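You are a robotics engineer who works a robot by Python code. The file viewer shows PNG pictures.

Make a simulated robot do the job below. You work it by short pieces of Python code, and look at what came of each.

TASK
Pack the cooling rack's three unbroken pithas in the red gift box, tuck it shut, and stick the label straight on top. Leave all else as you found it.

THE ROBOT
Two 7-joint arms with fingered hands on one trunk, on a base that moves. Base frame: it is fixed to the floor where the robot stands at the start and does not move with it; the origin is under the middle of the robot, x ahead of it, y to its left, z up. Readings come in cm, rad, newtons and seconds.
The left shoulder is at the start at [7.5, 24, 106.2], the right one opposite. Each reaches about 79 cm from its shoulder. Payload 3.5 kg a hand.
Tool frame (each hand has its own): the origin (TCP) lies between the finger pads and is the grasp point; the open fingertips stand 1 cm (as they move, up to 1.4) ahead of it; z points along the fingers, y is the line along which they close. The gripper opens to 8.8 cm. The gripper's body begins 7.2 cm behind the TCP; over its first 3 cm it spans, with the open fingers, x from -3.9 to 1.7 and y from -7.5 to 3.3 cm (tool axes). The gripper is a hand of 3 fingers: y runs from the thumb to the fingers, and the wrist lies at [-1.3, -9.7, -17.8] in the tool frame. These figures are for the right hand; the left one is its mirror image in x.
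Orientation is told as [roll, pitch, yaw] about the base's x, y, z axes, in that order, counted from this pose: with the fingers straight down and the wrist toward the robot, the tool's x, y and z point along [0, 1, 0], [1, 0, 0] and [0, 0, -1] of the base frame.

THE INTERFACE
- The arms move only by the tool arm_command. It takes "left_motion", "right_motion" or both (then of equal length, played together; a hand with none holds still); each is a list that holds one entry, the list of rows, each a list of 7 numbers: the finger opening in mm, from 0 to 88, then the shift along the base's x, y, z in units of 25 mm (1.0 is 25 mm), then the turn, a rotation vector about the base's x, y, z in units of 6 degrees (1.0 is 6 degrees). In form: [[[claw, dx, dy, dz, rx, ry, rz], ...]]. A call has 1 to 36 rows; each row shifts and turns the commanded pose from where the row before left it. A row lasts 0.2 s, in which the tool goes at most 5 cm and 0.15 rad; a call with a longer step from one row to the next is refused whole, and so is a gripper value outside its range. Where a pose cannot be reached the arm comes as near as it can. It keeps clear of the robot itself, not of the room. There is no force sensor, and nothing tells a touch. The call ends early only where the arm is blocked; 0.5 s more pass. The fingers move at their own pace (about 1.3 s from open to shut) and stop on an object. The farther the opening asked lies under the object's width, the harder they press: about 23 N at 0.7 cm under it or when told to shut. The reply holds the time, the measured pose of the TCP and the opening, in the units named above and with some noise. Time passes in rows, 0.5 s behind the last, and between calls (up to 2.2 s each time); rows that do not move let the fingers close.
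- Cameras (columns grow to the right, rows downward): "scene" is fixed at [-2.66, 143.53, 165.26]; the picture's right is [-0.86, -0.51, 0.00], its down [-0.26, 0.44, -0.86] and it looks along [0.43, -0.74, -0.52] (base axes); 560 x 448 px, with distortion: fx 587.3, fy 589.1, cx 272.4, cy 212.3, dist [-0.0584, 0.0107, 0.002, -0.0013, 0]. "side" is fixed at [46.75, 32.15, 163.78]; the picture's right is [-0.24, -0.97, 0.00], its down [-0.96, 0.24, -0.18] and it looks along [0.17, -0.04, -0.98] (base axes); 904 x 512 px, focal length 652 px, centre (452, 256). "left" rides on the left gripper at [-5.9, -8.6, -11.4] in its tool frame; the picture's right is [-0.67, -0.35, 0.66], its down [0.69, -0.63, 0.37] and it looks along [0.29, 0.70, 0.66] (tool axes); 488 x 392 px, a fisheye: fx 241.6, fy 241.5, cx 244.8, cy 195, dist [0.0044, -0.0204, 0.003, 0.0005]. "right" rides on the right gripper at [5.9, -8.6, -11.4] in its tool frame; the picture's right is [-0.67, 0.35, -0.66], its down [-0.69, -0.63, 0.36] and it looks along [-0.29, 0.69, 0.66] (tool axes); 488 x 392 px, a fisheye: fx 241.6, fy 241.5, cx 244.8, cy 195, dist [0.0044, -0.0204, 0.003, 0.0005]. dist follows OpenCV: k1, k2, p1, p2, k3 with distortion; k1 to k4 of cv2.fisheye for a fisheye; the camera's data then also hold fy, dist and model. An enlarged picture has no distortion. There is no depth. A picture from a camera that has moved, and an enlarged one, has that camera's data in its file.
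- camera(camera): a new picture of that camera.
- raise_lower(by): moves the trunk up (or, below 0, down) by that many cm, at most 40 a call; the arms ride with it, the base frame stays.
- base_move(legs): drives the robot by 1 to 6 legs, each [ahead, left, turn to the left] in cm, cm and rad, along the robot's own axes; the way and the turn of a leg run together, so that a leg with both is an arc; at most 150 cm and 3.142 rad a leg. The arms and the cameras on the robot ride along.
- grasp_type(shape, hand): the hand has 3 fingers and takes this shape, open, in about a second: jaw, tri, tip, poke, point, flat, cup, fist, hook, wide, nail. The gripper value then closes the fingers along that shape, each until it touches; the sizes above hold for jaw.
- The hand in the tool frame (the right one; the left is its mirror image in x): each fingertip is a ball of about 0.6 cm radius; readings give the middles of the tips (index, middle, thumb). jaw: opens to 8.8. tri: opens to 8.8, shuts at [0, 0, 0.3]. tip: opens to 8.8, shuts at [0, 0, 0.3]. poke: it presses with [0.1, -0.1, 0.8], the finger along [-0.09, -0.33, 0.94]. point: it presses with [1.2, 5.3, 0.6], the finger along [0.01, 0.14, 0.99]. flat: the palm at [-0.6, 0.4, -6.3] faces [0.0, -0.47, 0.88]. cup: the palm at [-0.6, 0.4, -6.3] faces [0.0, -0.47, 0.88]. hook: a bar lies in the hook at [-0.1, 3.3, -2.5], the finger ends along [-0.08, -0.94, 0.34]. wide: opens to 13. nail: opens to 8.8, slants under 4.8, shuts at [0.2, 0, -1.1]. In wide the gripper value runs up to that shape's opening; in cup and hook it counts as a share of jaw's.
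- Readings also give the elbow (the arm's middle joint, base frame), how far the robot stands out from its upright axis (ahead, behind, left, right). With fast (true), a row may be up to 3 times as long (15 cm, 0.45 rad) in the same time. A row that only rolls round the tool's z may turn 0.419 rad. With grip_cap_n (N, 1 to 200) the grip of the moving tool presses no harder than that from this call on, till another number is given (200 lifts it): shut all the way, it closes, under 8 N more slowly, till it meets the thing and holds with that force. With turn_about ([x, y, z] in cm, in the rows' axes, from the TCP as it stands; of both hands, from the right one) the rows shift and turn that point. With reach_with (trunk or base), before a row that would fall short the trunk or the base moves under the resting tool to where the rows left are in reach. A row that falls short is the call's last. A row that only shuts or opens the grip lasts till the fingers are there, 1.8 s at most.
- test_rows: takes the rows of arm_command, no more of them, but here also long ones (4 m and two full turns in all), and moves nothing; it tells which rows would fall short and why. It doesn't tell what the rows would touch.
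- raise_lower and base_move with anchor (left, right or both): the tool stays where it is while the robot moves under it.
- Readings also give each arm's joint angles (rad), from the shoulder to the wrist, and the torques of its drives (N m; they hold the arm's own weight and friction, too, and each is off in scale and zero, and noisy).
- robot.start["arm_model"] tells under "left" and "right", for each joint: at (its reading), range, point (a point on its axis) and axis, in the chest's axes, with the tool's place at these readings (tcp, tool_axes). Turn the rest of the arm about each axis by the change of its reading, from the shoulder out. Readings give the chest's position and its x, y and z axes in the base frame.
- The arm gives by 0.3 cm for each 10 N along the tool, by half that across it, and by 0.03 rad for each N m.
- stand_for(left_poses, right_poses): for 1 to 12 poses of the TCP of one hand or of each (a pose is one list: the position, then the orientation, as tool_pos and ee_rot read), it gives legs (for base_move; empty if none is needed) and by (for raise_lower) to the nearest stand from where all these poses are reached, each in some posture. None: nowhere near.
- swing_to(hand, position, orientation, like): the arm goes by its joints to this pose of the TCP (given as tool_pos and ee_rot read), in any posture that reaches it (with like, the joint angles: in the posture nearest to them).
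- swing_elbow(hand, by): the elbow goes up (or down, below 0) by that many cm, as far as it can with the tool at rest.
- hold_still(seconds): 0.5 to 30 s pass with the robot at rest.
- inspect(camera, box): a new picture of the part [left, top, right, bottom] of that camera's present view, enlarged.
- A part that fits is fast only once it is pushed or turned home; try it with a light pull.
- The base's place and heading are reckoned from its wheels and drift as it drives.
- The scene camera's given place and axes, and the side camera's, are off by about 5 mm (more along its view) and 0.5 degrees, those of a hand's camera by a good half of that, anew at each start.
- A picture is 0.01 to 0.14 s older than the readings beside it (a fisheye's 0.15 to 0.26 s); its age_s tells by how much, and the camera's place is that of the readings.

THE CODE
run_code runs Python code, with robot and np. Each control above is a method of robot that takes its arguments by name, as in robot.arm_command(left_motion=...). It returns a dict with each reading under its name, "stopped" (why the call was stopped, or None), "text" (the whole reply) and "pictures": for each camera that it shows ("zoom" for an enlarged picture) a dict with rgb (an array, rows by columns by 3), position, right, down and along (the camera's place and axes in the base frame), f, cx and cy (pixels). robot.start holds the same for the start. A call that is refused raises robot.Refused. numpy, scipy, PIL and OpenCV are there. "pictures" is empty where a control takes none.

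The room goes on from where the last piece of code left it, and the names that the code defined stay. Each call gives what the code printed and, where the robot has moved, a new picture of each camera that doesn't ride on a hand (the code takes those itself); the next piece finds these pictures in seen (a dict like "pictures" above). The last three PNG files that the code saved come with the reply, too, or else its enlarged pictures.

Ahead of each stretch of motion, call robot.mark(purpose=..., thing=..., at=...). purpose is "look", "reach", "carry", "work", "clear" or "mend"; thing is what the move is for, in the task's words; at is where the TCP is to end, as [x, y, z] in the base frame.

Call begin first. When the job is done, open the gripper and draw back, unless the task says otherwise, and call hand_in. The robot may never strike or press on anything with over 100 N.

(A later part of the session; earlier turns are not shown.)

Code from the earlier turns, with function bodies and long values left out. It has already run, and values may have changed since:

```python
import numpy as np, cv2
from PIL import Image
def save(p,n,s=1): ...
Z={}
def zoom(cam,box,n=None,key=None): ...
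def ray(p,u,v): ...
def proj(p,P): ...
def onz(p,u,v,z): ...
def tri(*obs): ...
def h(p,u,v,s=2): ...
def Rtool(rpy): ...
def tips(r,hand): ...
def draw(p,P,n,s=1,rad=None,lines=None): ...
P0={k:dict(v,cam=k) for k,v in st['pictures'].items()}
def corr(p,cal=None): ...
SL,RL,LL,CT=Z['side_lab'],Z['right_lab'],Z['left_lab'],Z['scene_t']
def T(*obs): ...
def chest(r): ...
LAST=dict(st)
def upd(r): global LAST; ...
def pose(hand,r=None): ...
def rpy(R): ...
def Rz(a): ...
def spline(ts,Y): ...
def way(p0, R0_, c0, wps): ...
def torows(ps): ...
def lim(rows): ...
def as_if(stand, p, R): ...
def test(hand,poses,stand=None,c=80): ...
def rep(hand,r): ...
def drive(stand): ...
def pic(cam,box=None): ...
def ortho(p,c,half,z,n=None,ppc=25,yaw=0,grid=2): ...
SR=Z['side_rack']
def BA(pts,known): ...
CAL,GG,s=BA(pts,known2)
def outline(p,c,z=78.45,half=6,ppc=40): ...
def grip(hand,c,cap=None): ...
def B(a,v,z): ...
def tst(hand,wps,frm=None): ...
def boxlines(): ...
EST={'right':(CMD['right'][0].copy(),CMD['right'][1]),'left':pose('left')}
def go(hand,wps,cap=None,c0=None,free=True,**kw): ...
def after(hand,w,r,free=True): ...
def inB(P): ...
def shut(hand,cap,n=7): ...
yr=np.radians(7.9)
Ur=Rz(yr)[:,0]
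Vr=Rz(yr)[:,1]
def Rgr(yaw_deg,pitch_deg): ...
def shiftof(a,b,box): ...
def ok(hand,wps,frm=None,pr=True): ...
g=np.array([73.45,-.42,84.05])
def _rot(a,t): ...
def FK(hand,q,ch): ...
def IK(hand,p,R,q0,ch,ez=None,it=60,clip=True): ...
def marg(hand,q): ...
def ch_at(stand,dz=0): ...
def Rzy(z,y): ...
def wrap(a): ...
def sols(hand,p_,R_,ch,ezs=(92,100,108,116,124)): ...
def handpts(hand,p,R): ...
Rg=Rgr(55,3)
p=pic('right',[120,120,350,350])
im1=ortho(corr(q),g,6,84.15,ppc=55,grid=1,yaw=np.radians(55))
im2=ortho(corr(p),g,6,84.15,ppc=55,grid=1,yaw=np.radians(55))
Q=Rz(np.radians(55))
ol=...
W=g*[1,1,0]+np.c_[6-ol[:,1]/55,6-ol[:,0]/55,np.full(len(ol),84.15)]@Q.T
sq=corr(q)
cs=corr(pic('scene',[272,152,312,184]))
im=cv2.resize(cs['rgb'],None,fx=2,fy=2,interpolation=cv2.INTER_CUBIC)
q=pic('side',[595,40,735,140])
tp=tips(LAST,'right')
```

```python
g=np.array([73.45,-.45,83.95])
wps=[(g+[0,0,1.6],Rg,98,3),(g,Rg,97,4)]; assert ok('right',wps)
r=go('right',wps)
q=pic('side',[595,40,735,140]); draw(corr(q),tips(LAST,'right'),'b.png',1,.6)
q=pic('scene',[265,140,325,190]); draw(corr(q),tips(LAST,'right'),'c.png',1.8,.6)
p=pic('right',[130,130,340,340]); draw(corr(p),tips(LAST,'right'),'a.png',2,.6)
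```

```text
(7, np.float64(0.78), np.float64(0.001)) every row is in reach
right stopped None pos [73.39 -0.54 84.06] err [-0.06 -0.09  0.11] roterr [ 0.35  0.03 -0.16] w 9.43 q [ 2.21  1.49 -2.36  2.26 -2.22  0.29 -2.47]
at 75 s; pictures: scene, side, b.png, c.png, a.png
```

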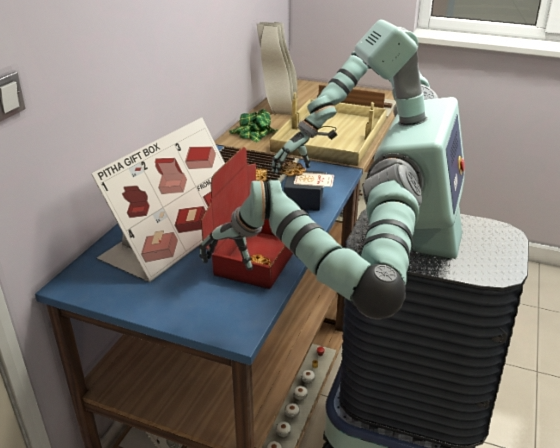

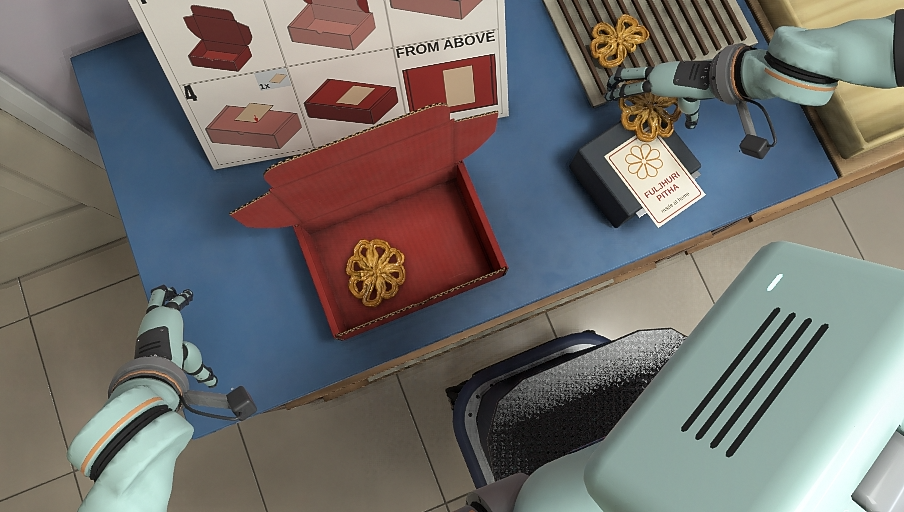

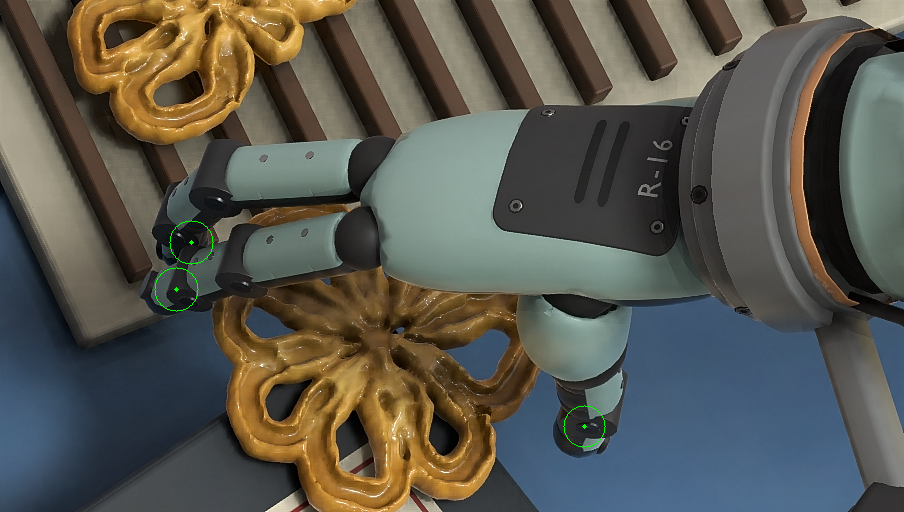

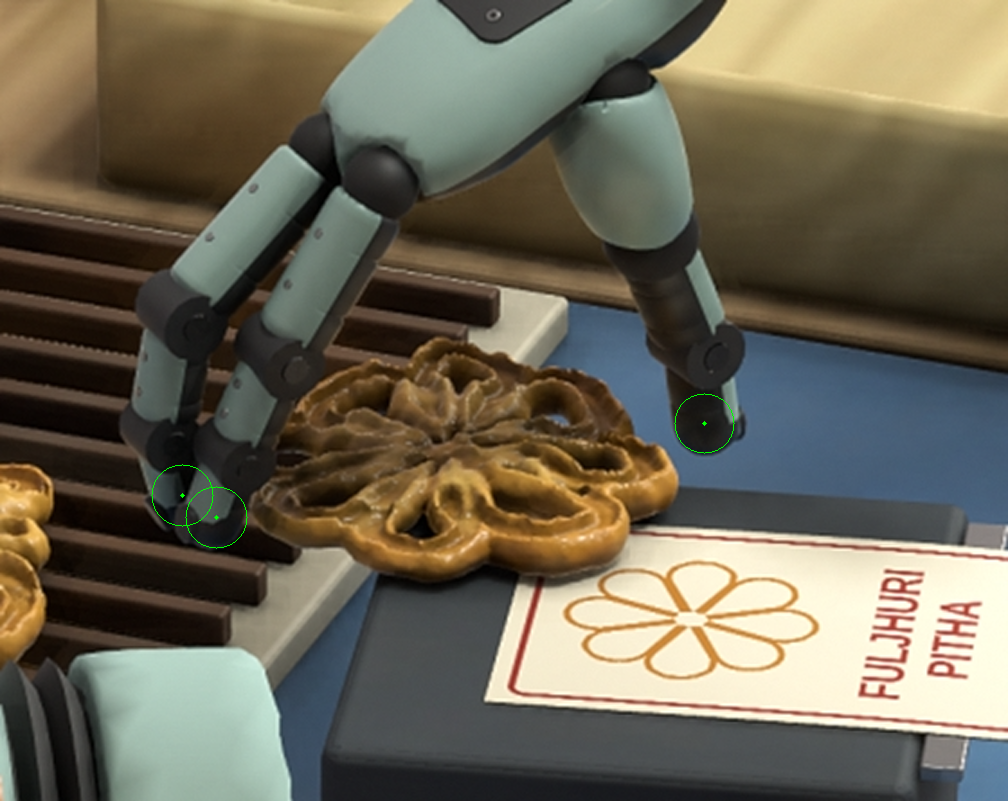

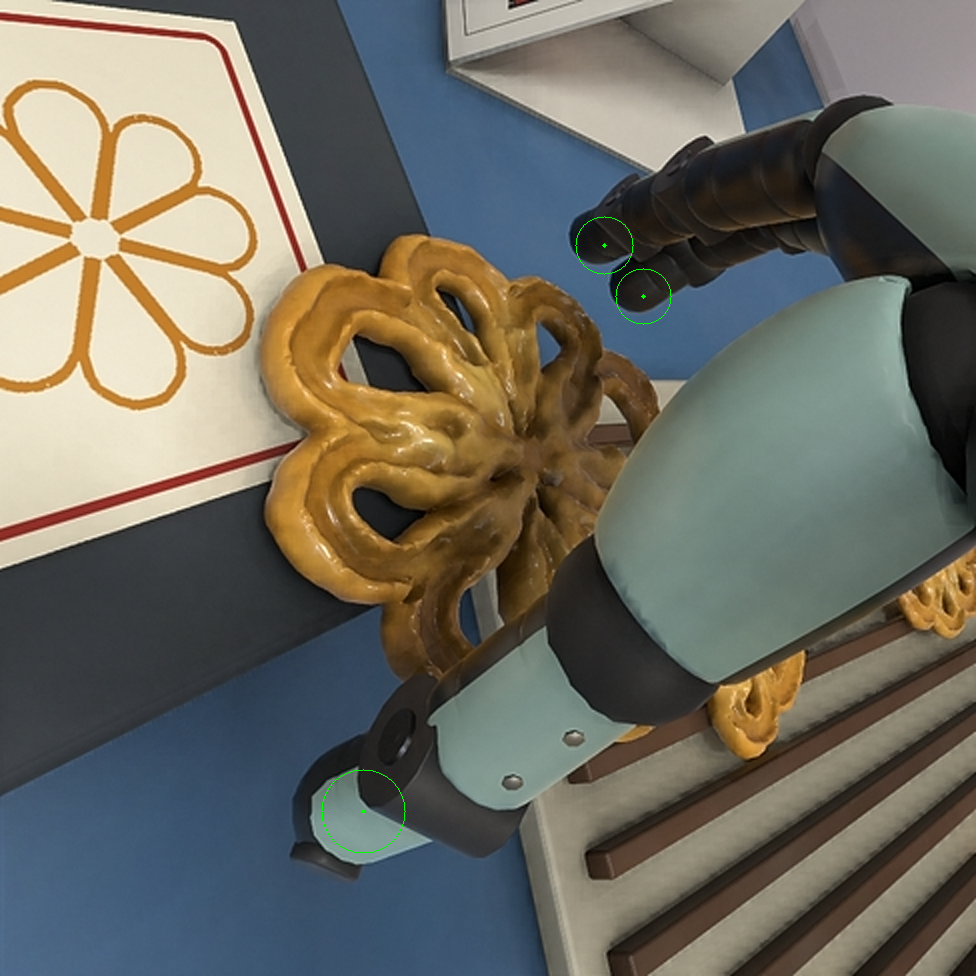

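```python
g=np.array([73.47,-.42,83.78])
r=go('right',[(g,Rg,0,2),(g,Rg,0,7)],cap=5,c0=0); print(r['right_fingertips'],tips(LAST,'right'))
q=pic('side',[595,40,735,140]); draw(corr(q),tips(LAST,'right'),'b.png',1,.6)
q=pic('scene',[265,140,325,190]); draw(corr(q),tips(LAST,'right'),'c.png',1.8,.6)
p=pic('right',[130,130,340,340]); draw(corr(p),tips(LAST,'right'),'a.png',2,.6)
```

```text
right stopped None pos [73.38 -0.53 83.81] err [-0.09 -0.11  0.03] roterr [-0.11  0.08  0.06] w 6.61 q [ 2.19  1.48 -2.34  2.26 -2.24  0.3  -2.46]
[[0.51, 3.82, 0.38], [-0.89, 3.66, 0.32], [0.02, -4.12, 0.21]] [[75.16  2.91 83.62]
 [76.21  1.97 83.67]
 [71.01 -3.88 83.39]]
at 77 s; pictures: scene, side, b.png, c.png, a.png
```

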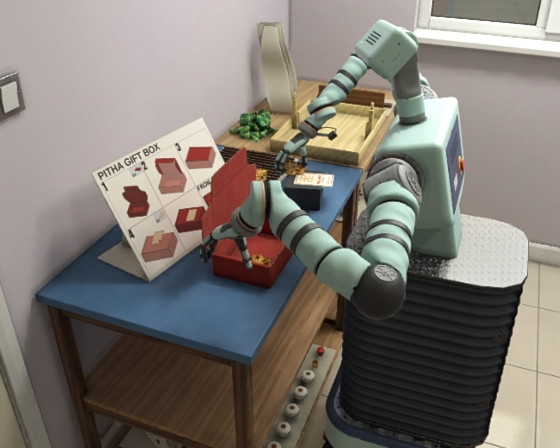

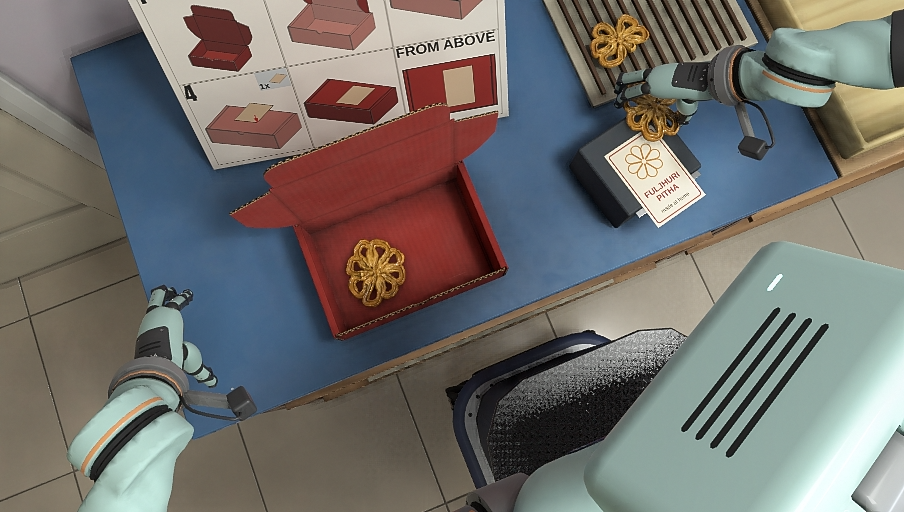

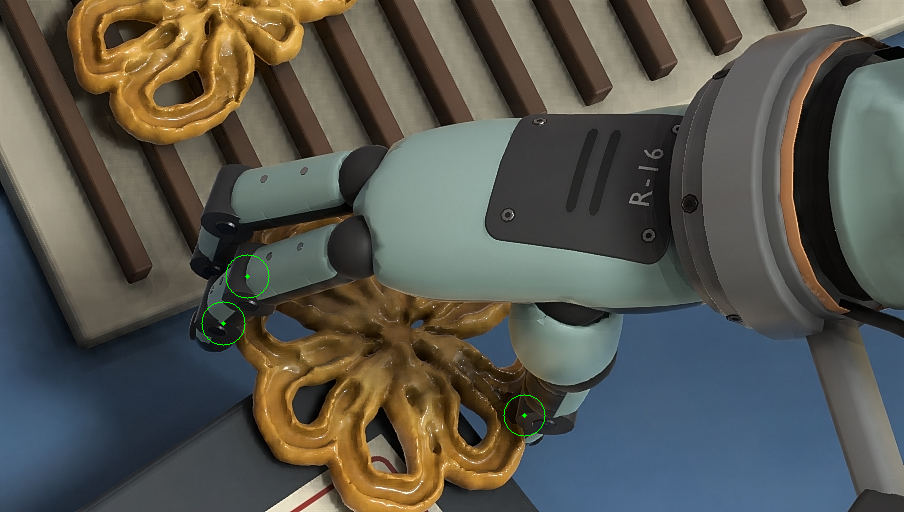

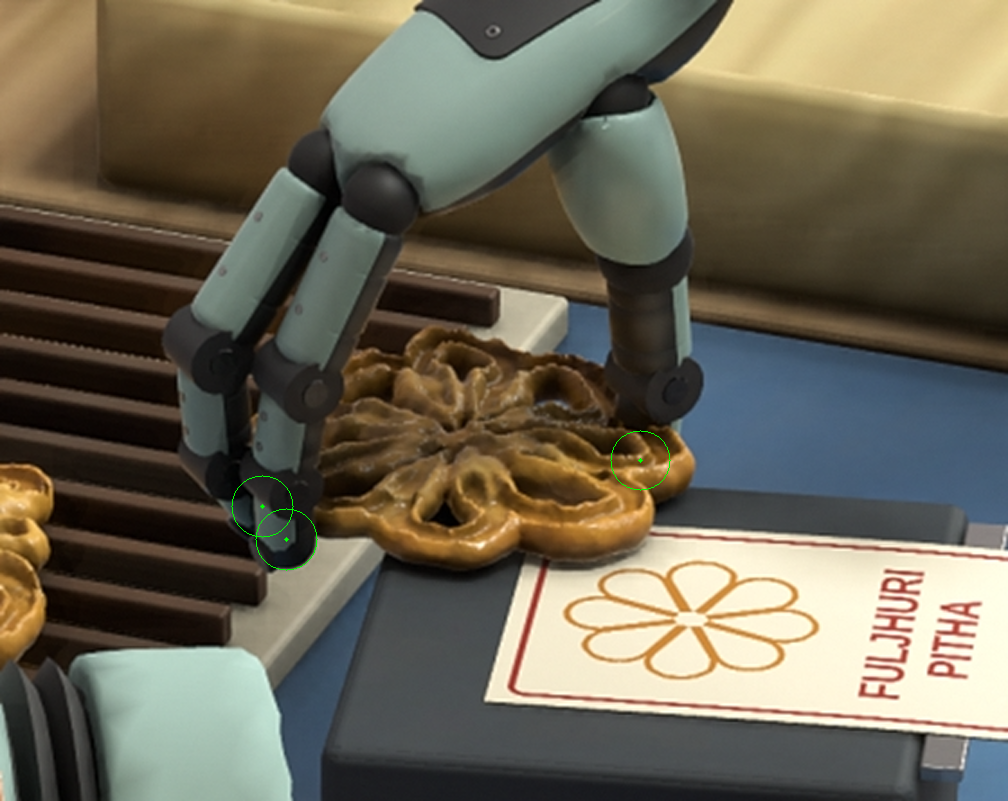

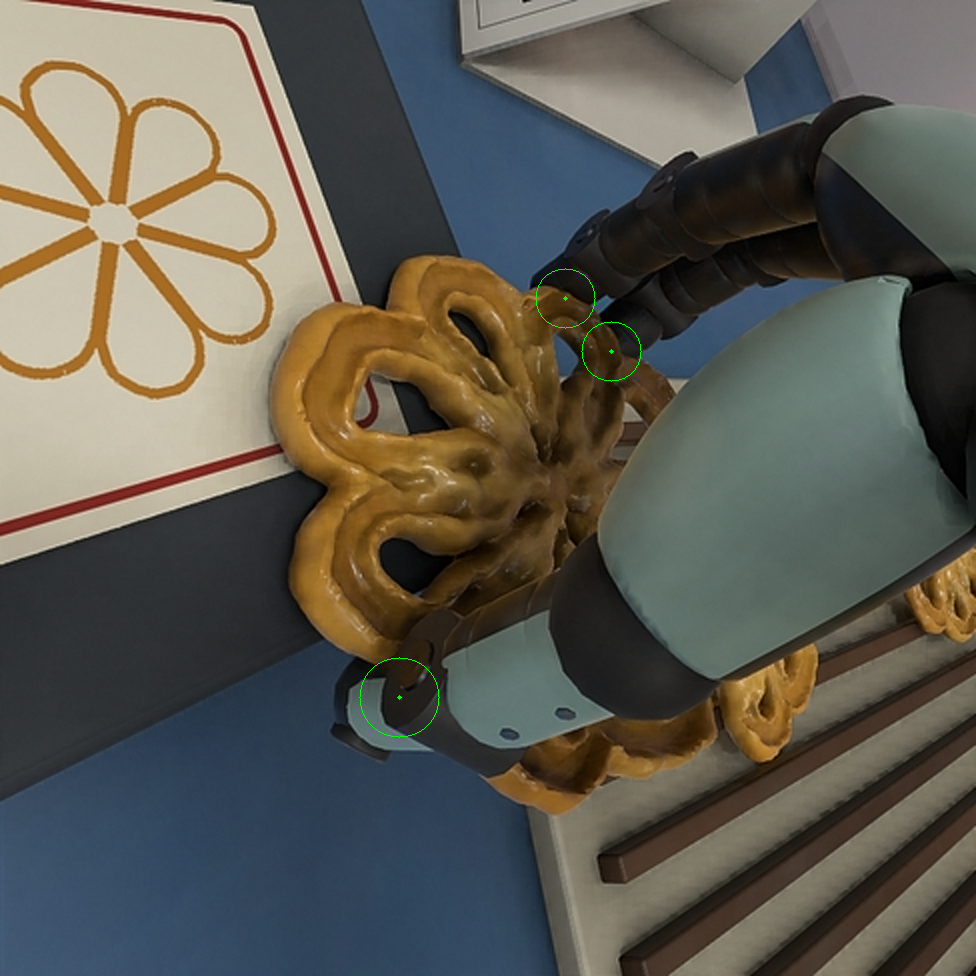

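```python
robot.mark(purpose='carry',thing='second pitha into the red gift box',at=list(B(7.7,-4.2,77.75)))
wps=[(g+[0,0,1.7],Rgr(54,3),0,4),(np.array([70.5,5,86.3]),Rgr(43,3),0,6),(B(8.3,-20,86.5),Rgr(32,2),0,6),(B(8.3,-10,86),Rgr(25,2),0,6),(B(7.7,-4.2,83.3),Rgr(22,2),0,6)]
assert ok('right',wps+[(B(7.7,-4.2,77.75),Rgr(22,2),0,7)])
p2=p
r=go('right',wps); print(r['right_fingertips'])
p=pic('right',[130,130,340,340]); print(shiftof(p2,p,(160,160,260,260)))
p=pic('right'); draw(corr(p),tips(LAST,'right'),'a.png',2,.6,boxlines())
q=pic('side',[250,130,540,350]); draw(corr(q),tips(LAST,'right'),'c.png',1,.6,boxlines())
```

```text
(35, np.float64(2.06), np.float64(0.039)) every row is in reach
right stopped None pos [64.04 30.95 83.23] err [-0.09  0.05 -0.07] roterr [-0.13  0.    0.28] w 6.68 q [ 2.11  0.29 -1.75  1.93 -2.61  1.51 -1.52]
[[0.51, 3.82, 0.38], [-0.9, 3.59, 0.27], [-0.06, -4.07, 0.28]]
(-1, 1, 0.57)
at 83 s; pictures: scene, side, a.png, c.png
```

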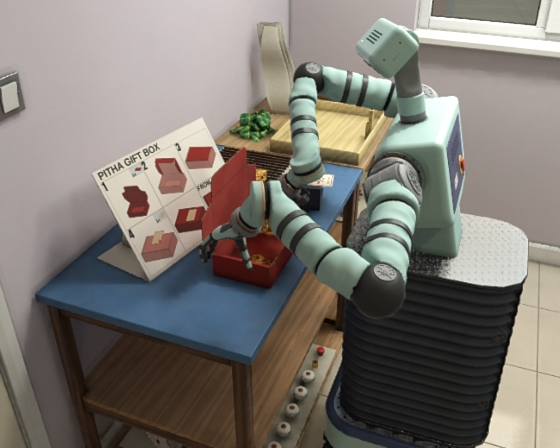

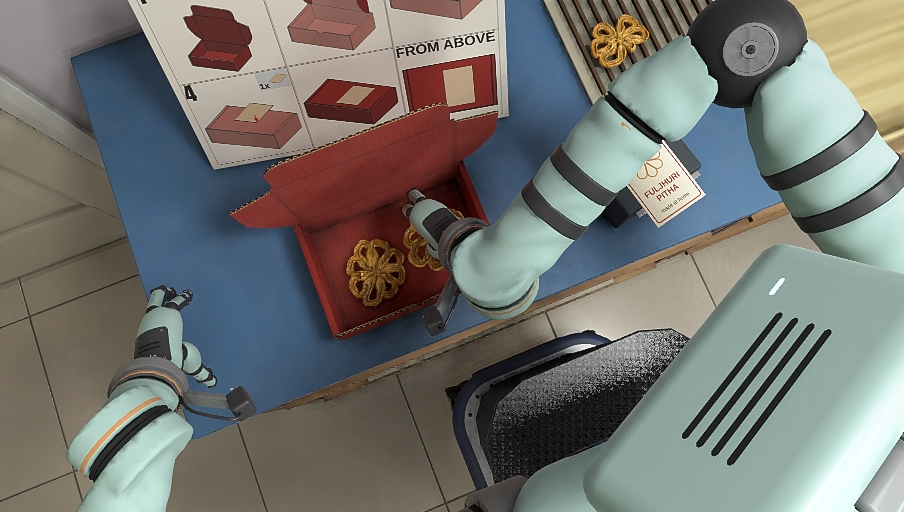

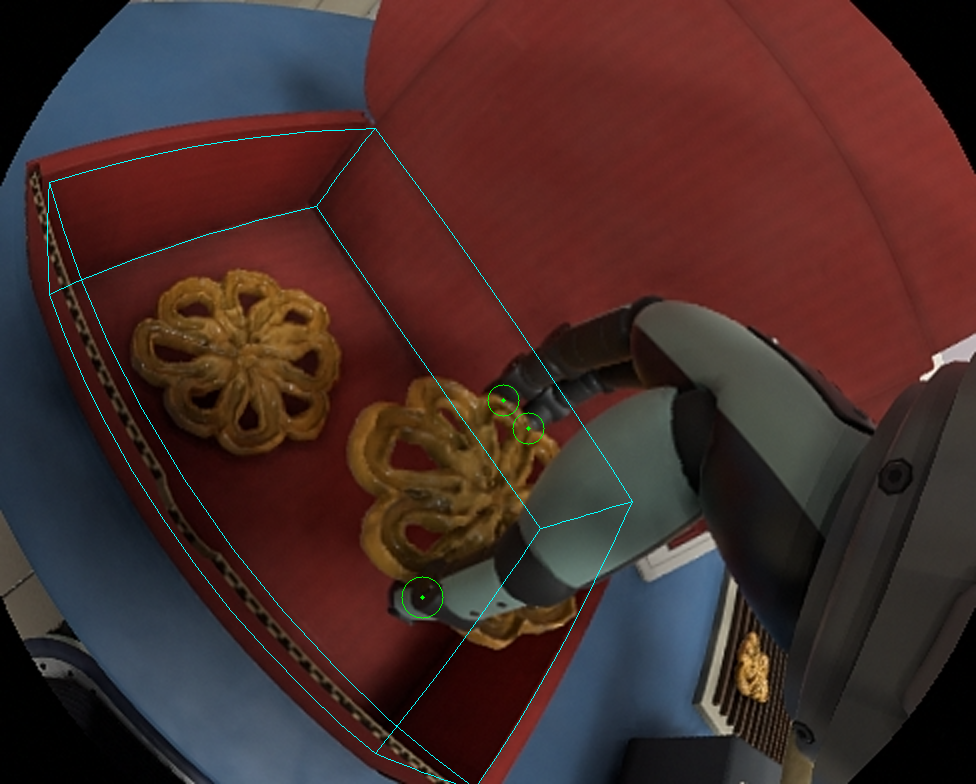

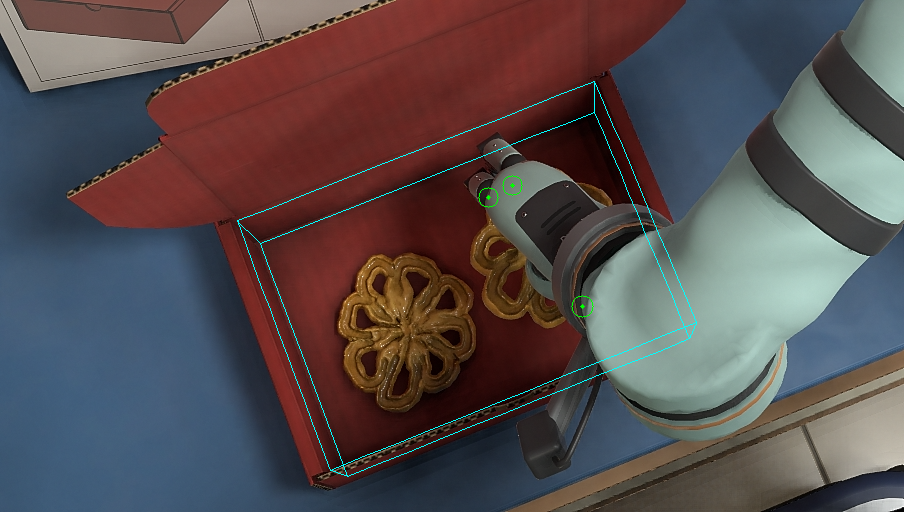

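```python
sq=corr(q); print([inB(onz(sq,u,v,83.55)) for u,v in((471,255),(484,305),(500,318),(545,327),(590,186))])
print([inB(onz(corr(p),u/2,v/2,83.6)) for u,v in((575,620),(540,632),(497,648),(348,450))])
print('first right edge',[inB(onz(sq,u,v,77.2)) for u,v in((474,295),(477,340),(455,380))])
```

```text
[array([ 7.  , -0.63, 83.55]), array([ 9.82, -0.28, 83.55]), array([10.8 , -0.82, 83.55]), array([12.16, -2.88, 83.55]), array([ 5.86, -8.03, 83.55])]
[array([ 8.41, -9.78, 83.6 ]), array([ 9.86, -8.71, 83.6 ]), array([11.41, -7.67, 83.6 ]), array([11.15, -0.8 , 83.6 ])]
first right edge [array([ 7.88,  0.06, 77.2 ]), array([10.4 ,  0.86, 77.2 ]), array([12.09,  2.87, 77.2 ])]
at 83 s; pictures: none, as the robot has not moved
```

```python
Rp=Rgr(22,2); gp=B(7.6,-3.92,77.75)
wps=[(gp,Rp,0,8)]; assert ok('right',wps)
r=go('right',wps)
robot.mark(purpose='clear',thing='second pitha in the red gift box',at=list(gp+[0,0,6.5]))
r=go('right',[(gp,Rp,96,7)],c0=68,free=False); print(r['right_fingertips'])
p=pic('right',[110,110,360,360]); draw(corr(p),tips(LAST,'right'),'a.png',2,.6,boxlines())
```

```text
(8, np.float64(1.02), np.float64(0.0)) every row is in reach
right stopped None pos [64.2  31.19 77.7 ] err [ 0.01  0.   -0.05] roterr [-0.13  0.    0.28] w 6.72 q [ 2.01  0.21 -1.84  1.85 -2.71  1.47 -1.46]
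right stopped None pos [64.11 31.37 77.83] err [-0.08  0.18  0.08] roterr [-0.21  0.22 -0.23] w 9.42 q [ 2.01  0.2  -1.84  1.84 -2.71  1.47 -1.45]
[[0.51, 5.09, 0.07], [-1.06, 5.44, 0.2], [-0.02, -5.41, -0.03]]
at 88 s; pictures: scene, side, a.png
```

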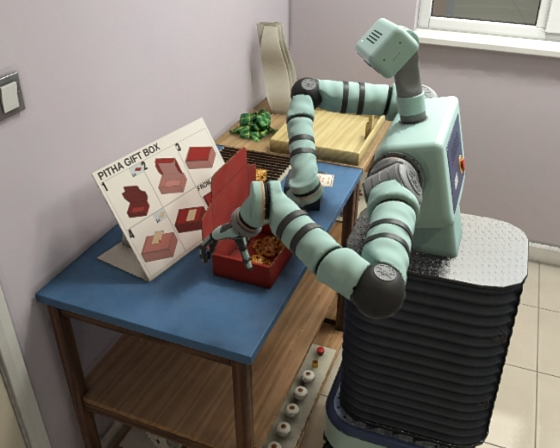

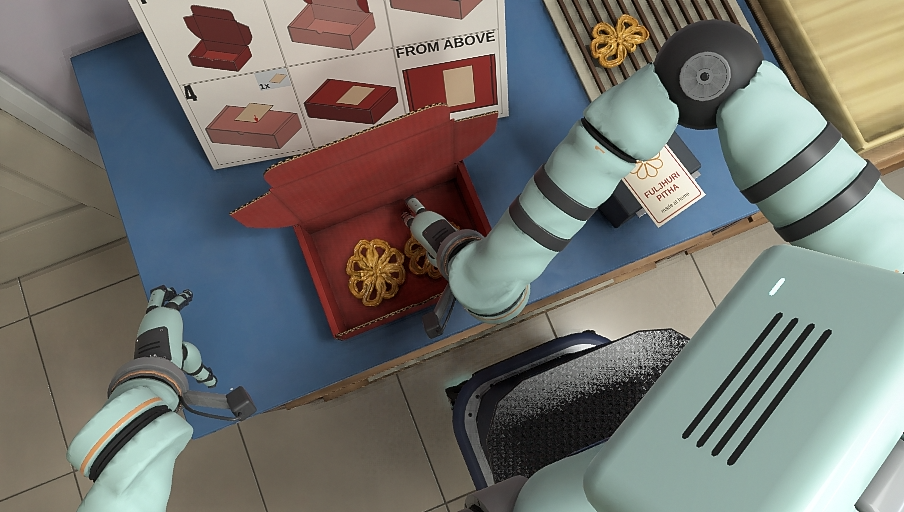

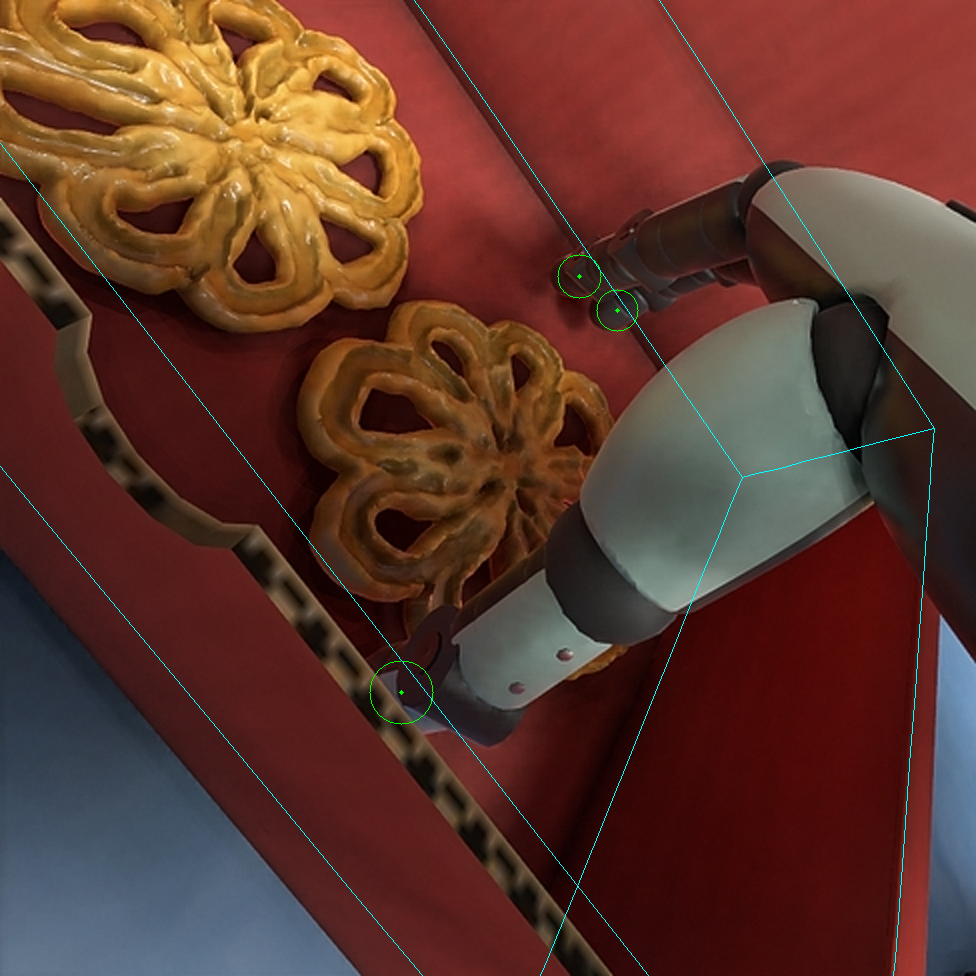

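```python
g=np.array([101.2,.8,78.4]); Rg=Rgr(7.9,0)
robot.mark(purpose='reach',thing='third unbroken pitha on the cooling rack',at=list(g))
wps=[(B(7.9,-4.2,84.5),Rp,96,4),(B(8.8,-11,86.6),Rgr(20,1),96,3),(B(8.6,-22,86.8),Rgr(18,1),98,4),(np.array([78,2,86.8]),Rgr(12,0),110,5),(g+[0,0,3.2],Rg,114,9)]
assert ok('right',wps+[(g+1.5*Ur,Rg,114,4)])
P=np.array([w[0] for w in way(*EST['right'],96,wps)]); print(np.c_[inB(P),P][8:20])
```

```text
(29, np.float64(3.89), np.float64(0.026)) every row is in reach
[[  9.01 -13.62  86.69  64.16  21.38  86.69]
 [  9.04 -16.46  86.75  64.53  18.57  86.75]
 [  8.9  -19.32  86.79  65.07  15.76  86.79]
 [  8.6  -22.    86.8   65.75  13.15  86.8 ]
 [  7.66 -24.85  86.8   67.08  10.46  86.8 ]
 [  5.79 -28.02  86.8   69.38   7.59  86.8 ]
 [  3.34 -31.04  86.8   72.23   4.94  86.8 ]
 [  0.64 -33.44  86.8   75.24   2.94  86.8 ]
 [ -1.96 -34.76  86.8   78.     2.    86.8 ]
 [ -4.67 -35.41  86.62  80.78   1.74  86.62]
 [ -7.79 -36.08  86.14  83.96   1.52  86.14]
 [-11.13 -36.75  85.45  87.36   1.32  85.45]]
at 88 s; pictures: scene, side
```

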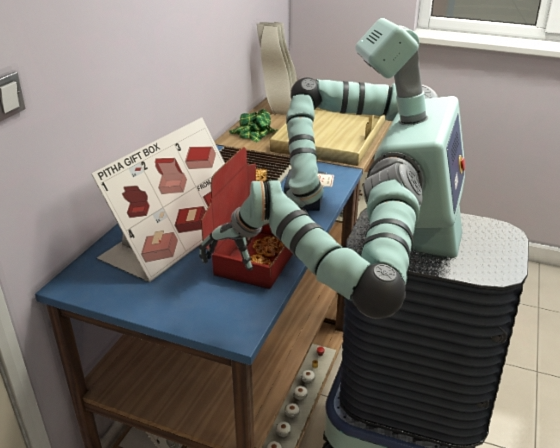

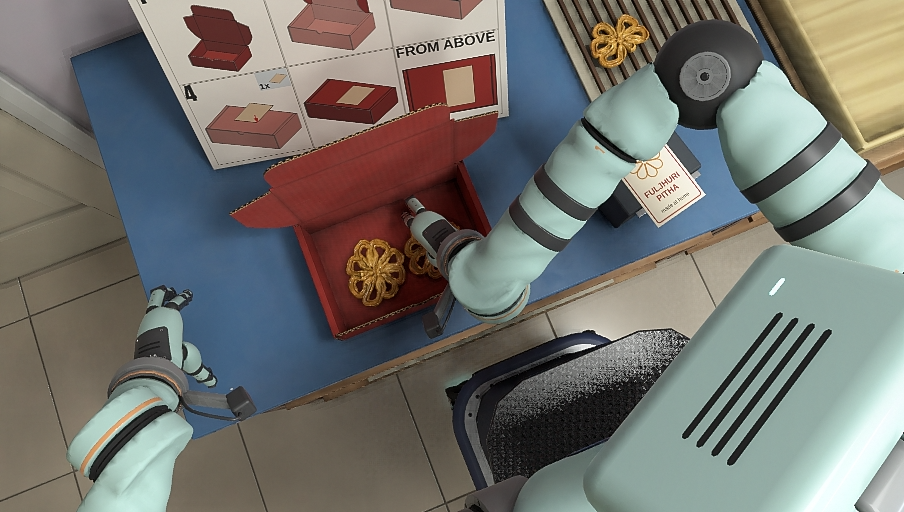

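```python
r=go('right',wps); print(r['right_fingertips'])
p=pic('right',[90,100,340,350]); Z['right_v6']=p
c6=np.array([100.7,.7,0])
ortho(corr(p),c6,8,77.7,'a.png',ppc=55,grid=1,yaw=yr)
ortho(corr(p),c6,8,78.25,'b.png',ppc=55,grid=1,yaw=yr)
q=pic('side',[250,130,540,350]); draw(corr(q),tips(LAST,'right'),'c.png',1,.6,boxlines()); Z['side_two']=q
```

```text
right stopped None pos [101.22   0.87  81.42] err [ 0.02  0.07 -0.18] roterr [-0.12  0.04  0.18] w 11.37 q [ 1.78  0.84 -1.85  1.04 -1.84  0.73 -2.54]
[[0.48, 6.25, -0.6], [-0.94, 6.32, -0.53], [-0.08, -6.35, -0.58]]
at 94 s; pictures: scene, side, a.png, b.png, c.png
```

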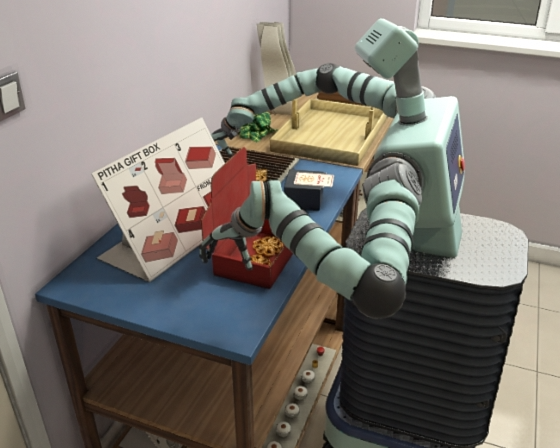

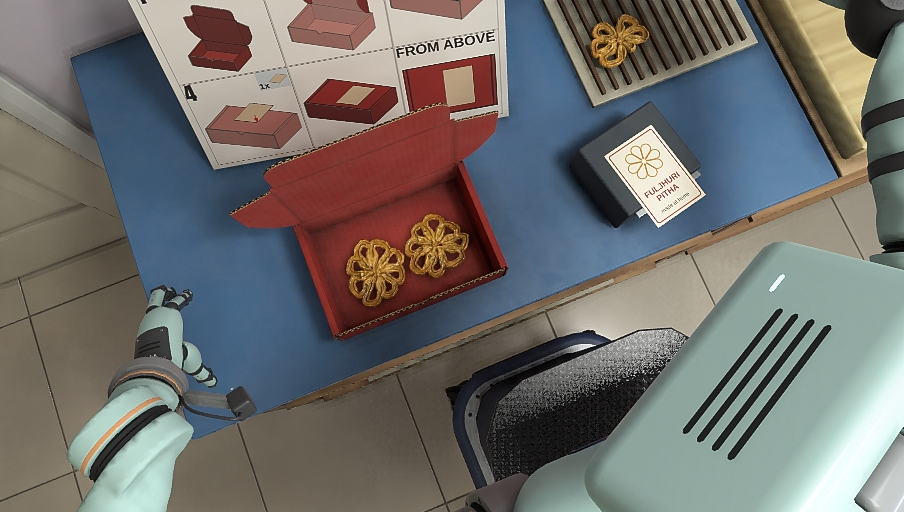

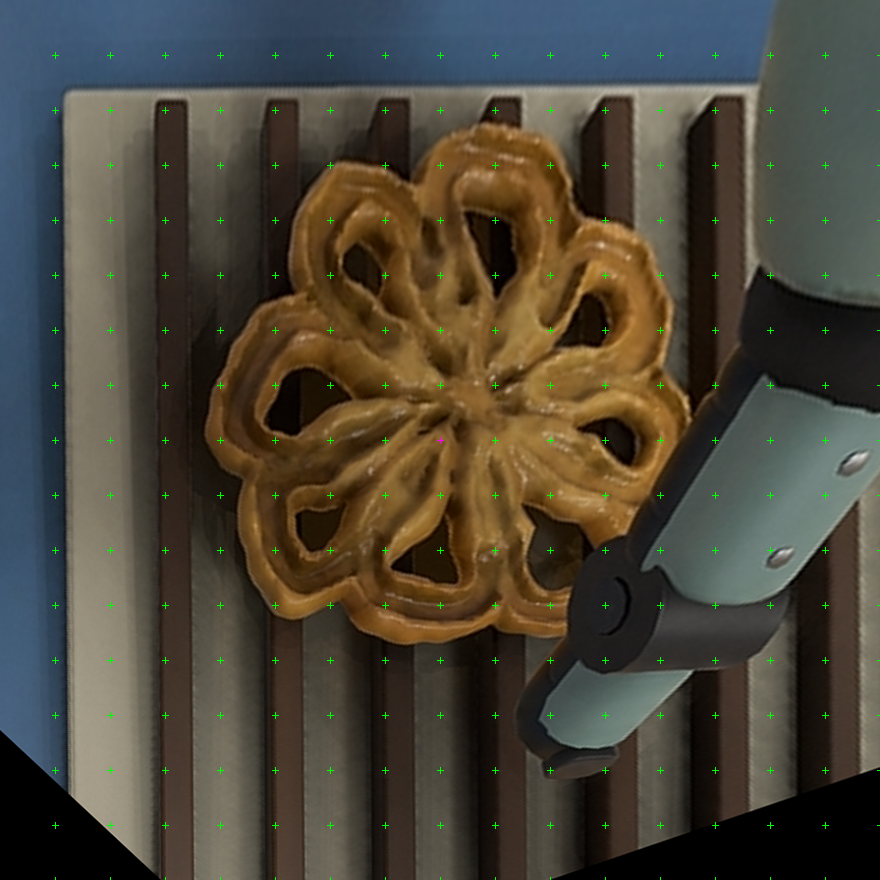

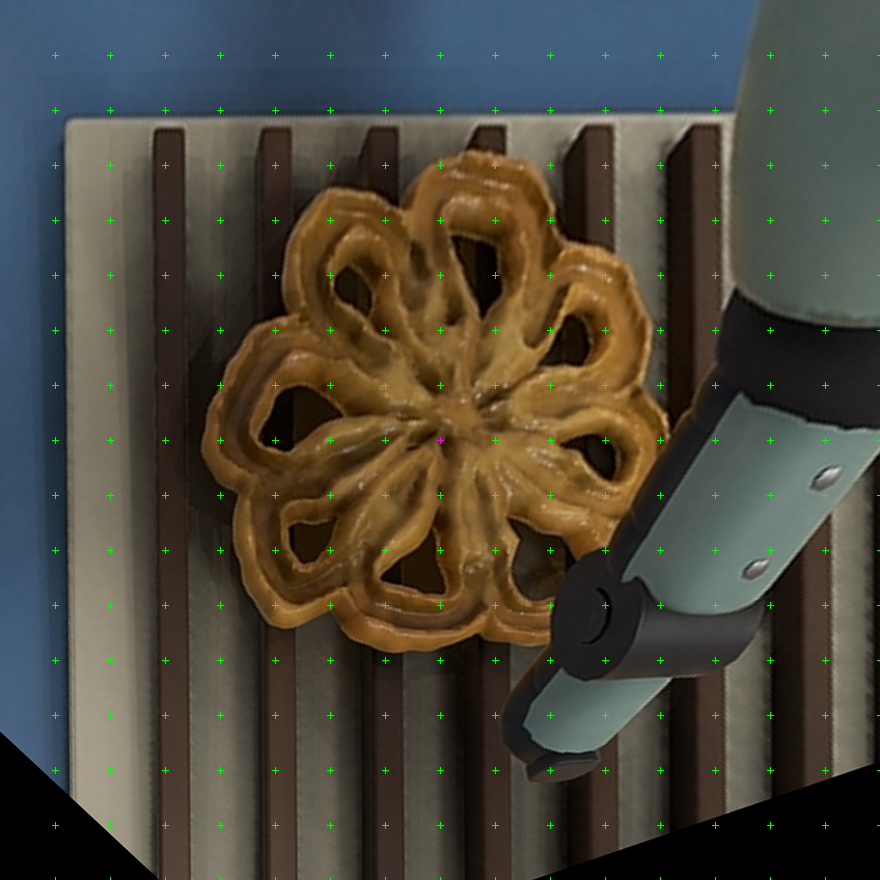

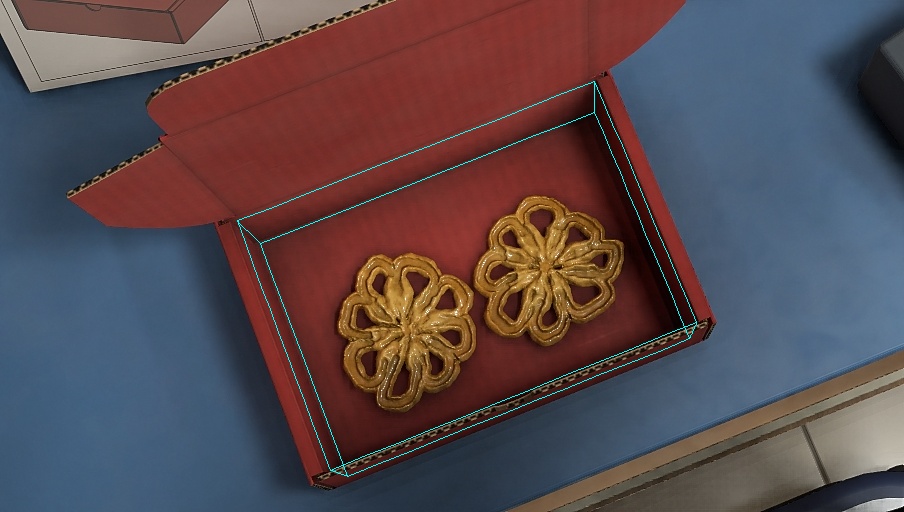

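```python
def C6(d,l,z): return c6+d*Ur+l*Vr+[0,0,z]
Rg=Rgr(9.5,0)   # thumb stays in the gap at l=-0.15, fingers about the middle
wps=[(C6(1.0,0.0,79.6),Rg,109,3),(C6(1.0,0.0,77.88),Rg,108,4)]
assert ok('right',wps+[(C6(3.6,0,77.85),Rg,108,6),(C6(3.0,0,78.2),Rg,108,4),(C6(3,0,82),Rg,108,4)])
r=go('right',wps); tp=tips(LAST,'right'); print(np.c_[(tp-c6)@Ur,(tp-c6)@Vr,tp[:,2]],LAST['chest axes'][0])
p=pic('right',[110,110,360,360]); draw(corr(p),tp,'a.png',2,.6)
```

```text
(21, np.float64(1.3), np.float64(0.013)) every row is in reach
right stopped None pos [101.71   0.92  77.98] err [0.02 0.08 0.1 ] roterr [-0.03 -0.18 -0.16] w 10.89 q [ 1.7   0.78 -1.83  0.95 -1.82  0.67 -2.58]
[[ 6.88  0.8  78.37]
 [ 6.97 -0.61 78.26]
 [-4.95 -0.05 78.35]] [0.9598, 0.1411, -0.2426]
at 96 s; pictures: scene, side, a.png
```

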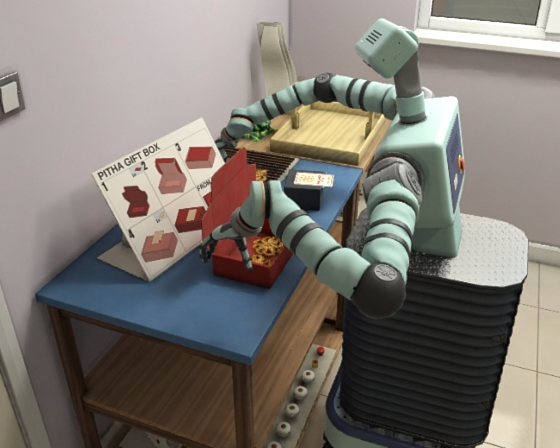

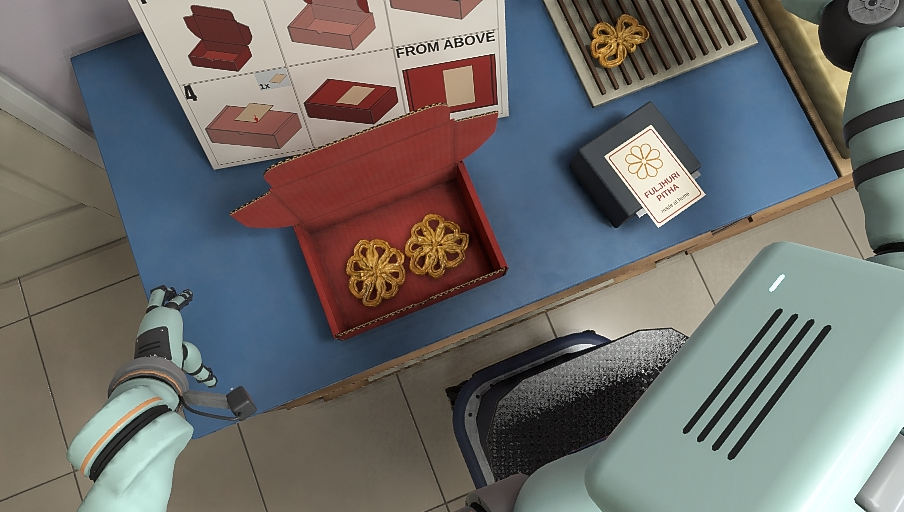

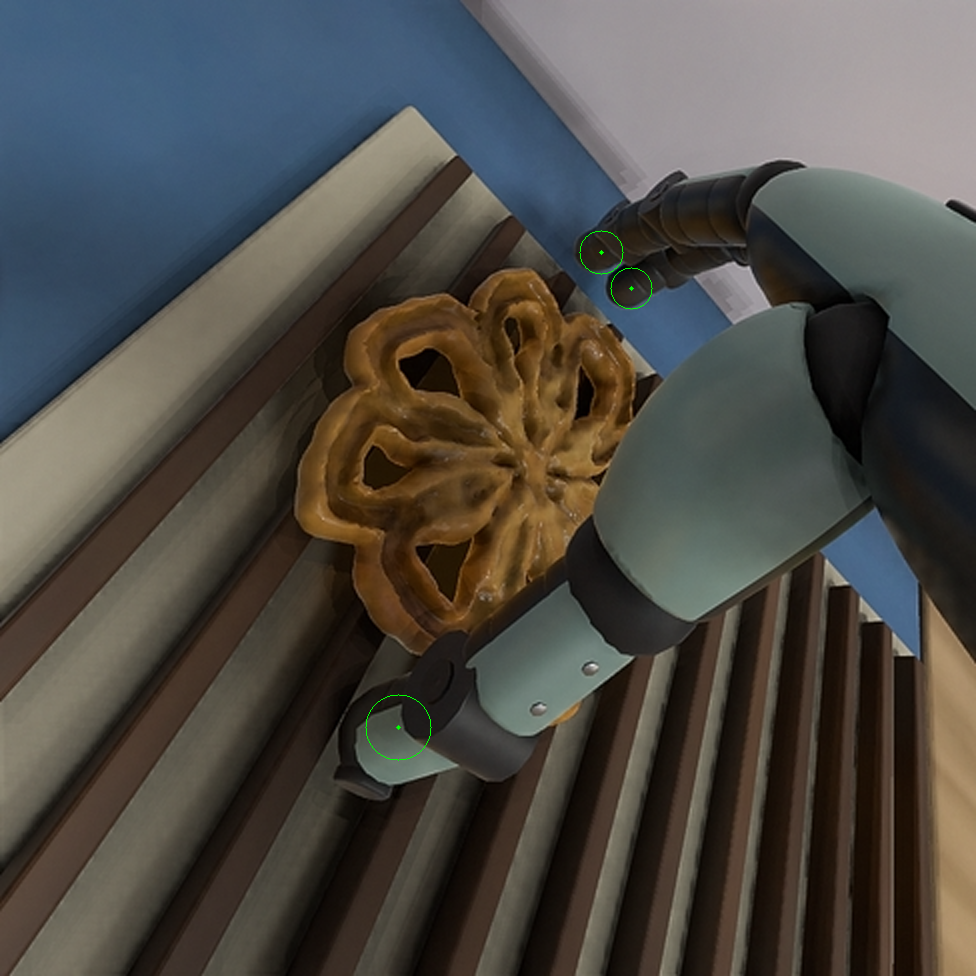

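```python
robot.mark(purpose='work',thing='third pitha, slide it over the ends of the bars',at=list(C6(3.6,-.06,77.85)))
r=go('right',[(C6(3.6,-.06,77.85),Rg,108,7)],free=False); tp=tips(LAST,'right'); print(np.c_[(tp-c6)@Ur,(tp-c6)@Vr,tp[:,2]],LAST['chest axes'][0])
p=pic('right',[110,110,360,360]); draw(corr(p),tp,'a.png',2,.6)
ortho(corr(p),c6+2*Ur,8,78.3,'b.png',ppc=50,grid=1,yaw=yr)
```

```text
right stopped None pos [104.3    1.11  77.91] err [ 0.03 -0.03  0.06] roterr [ 0.03 -0.17 -0.16] w 10.89 q [ 1.65  0.65 -1.74  0.65 -1.66  0.71 -2.88]
[[ 9.47  0.63 78.3 ]
 [ 9.56 -0.78 78.19]
 [-2.36 -0.22 78.28]] [0.9598, 0.1411, -0.2427]
at 98 s; pictures: scene, side, a.png, b.png
```

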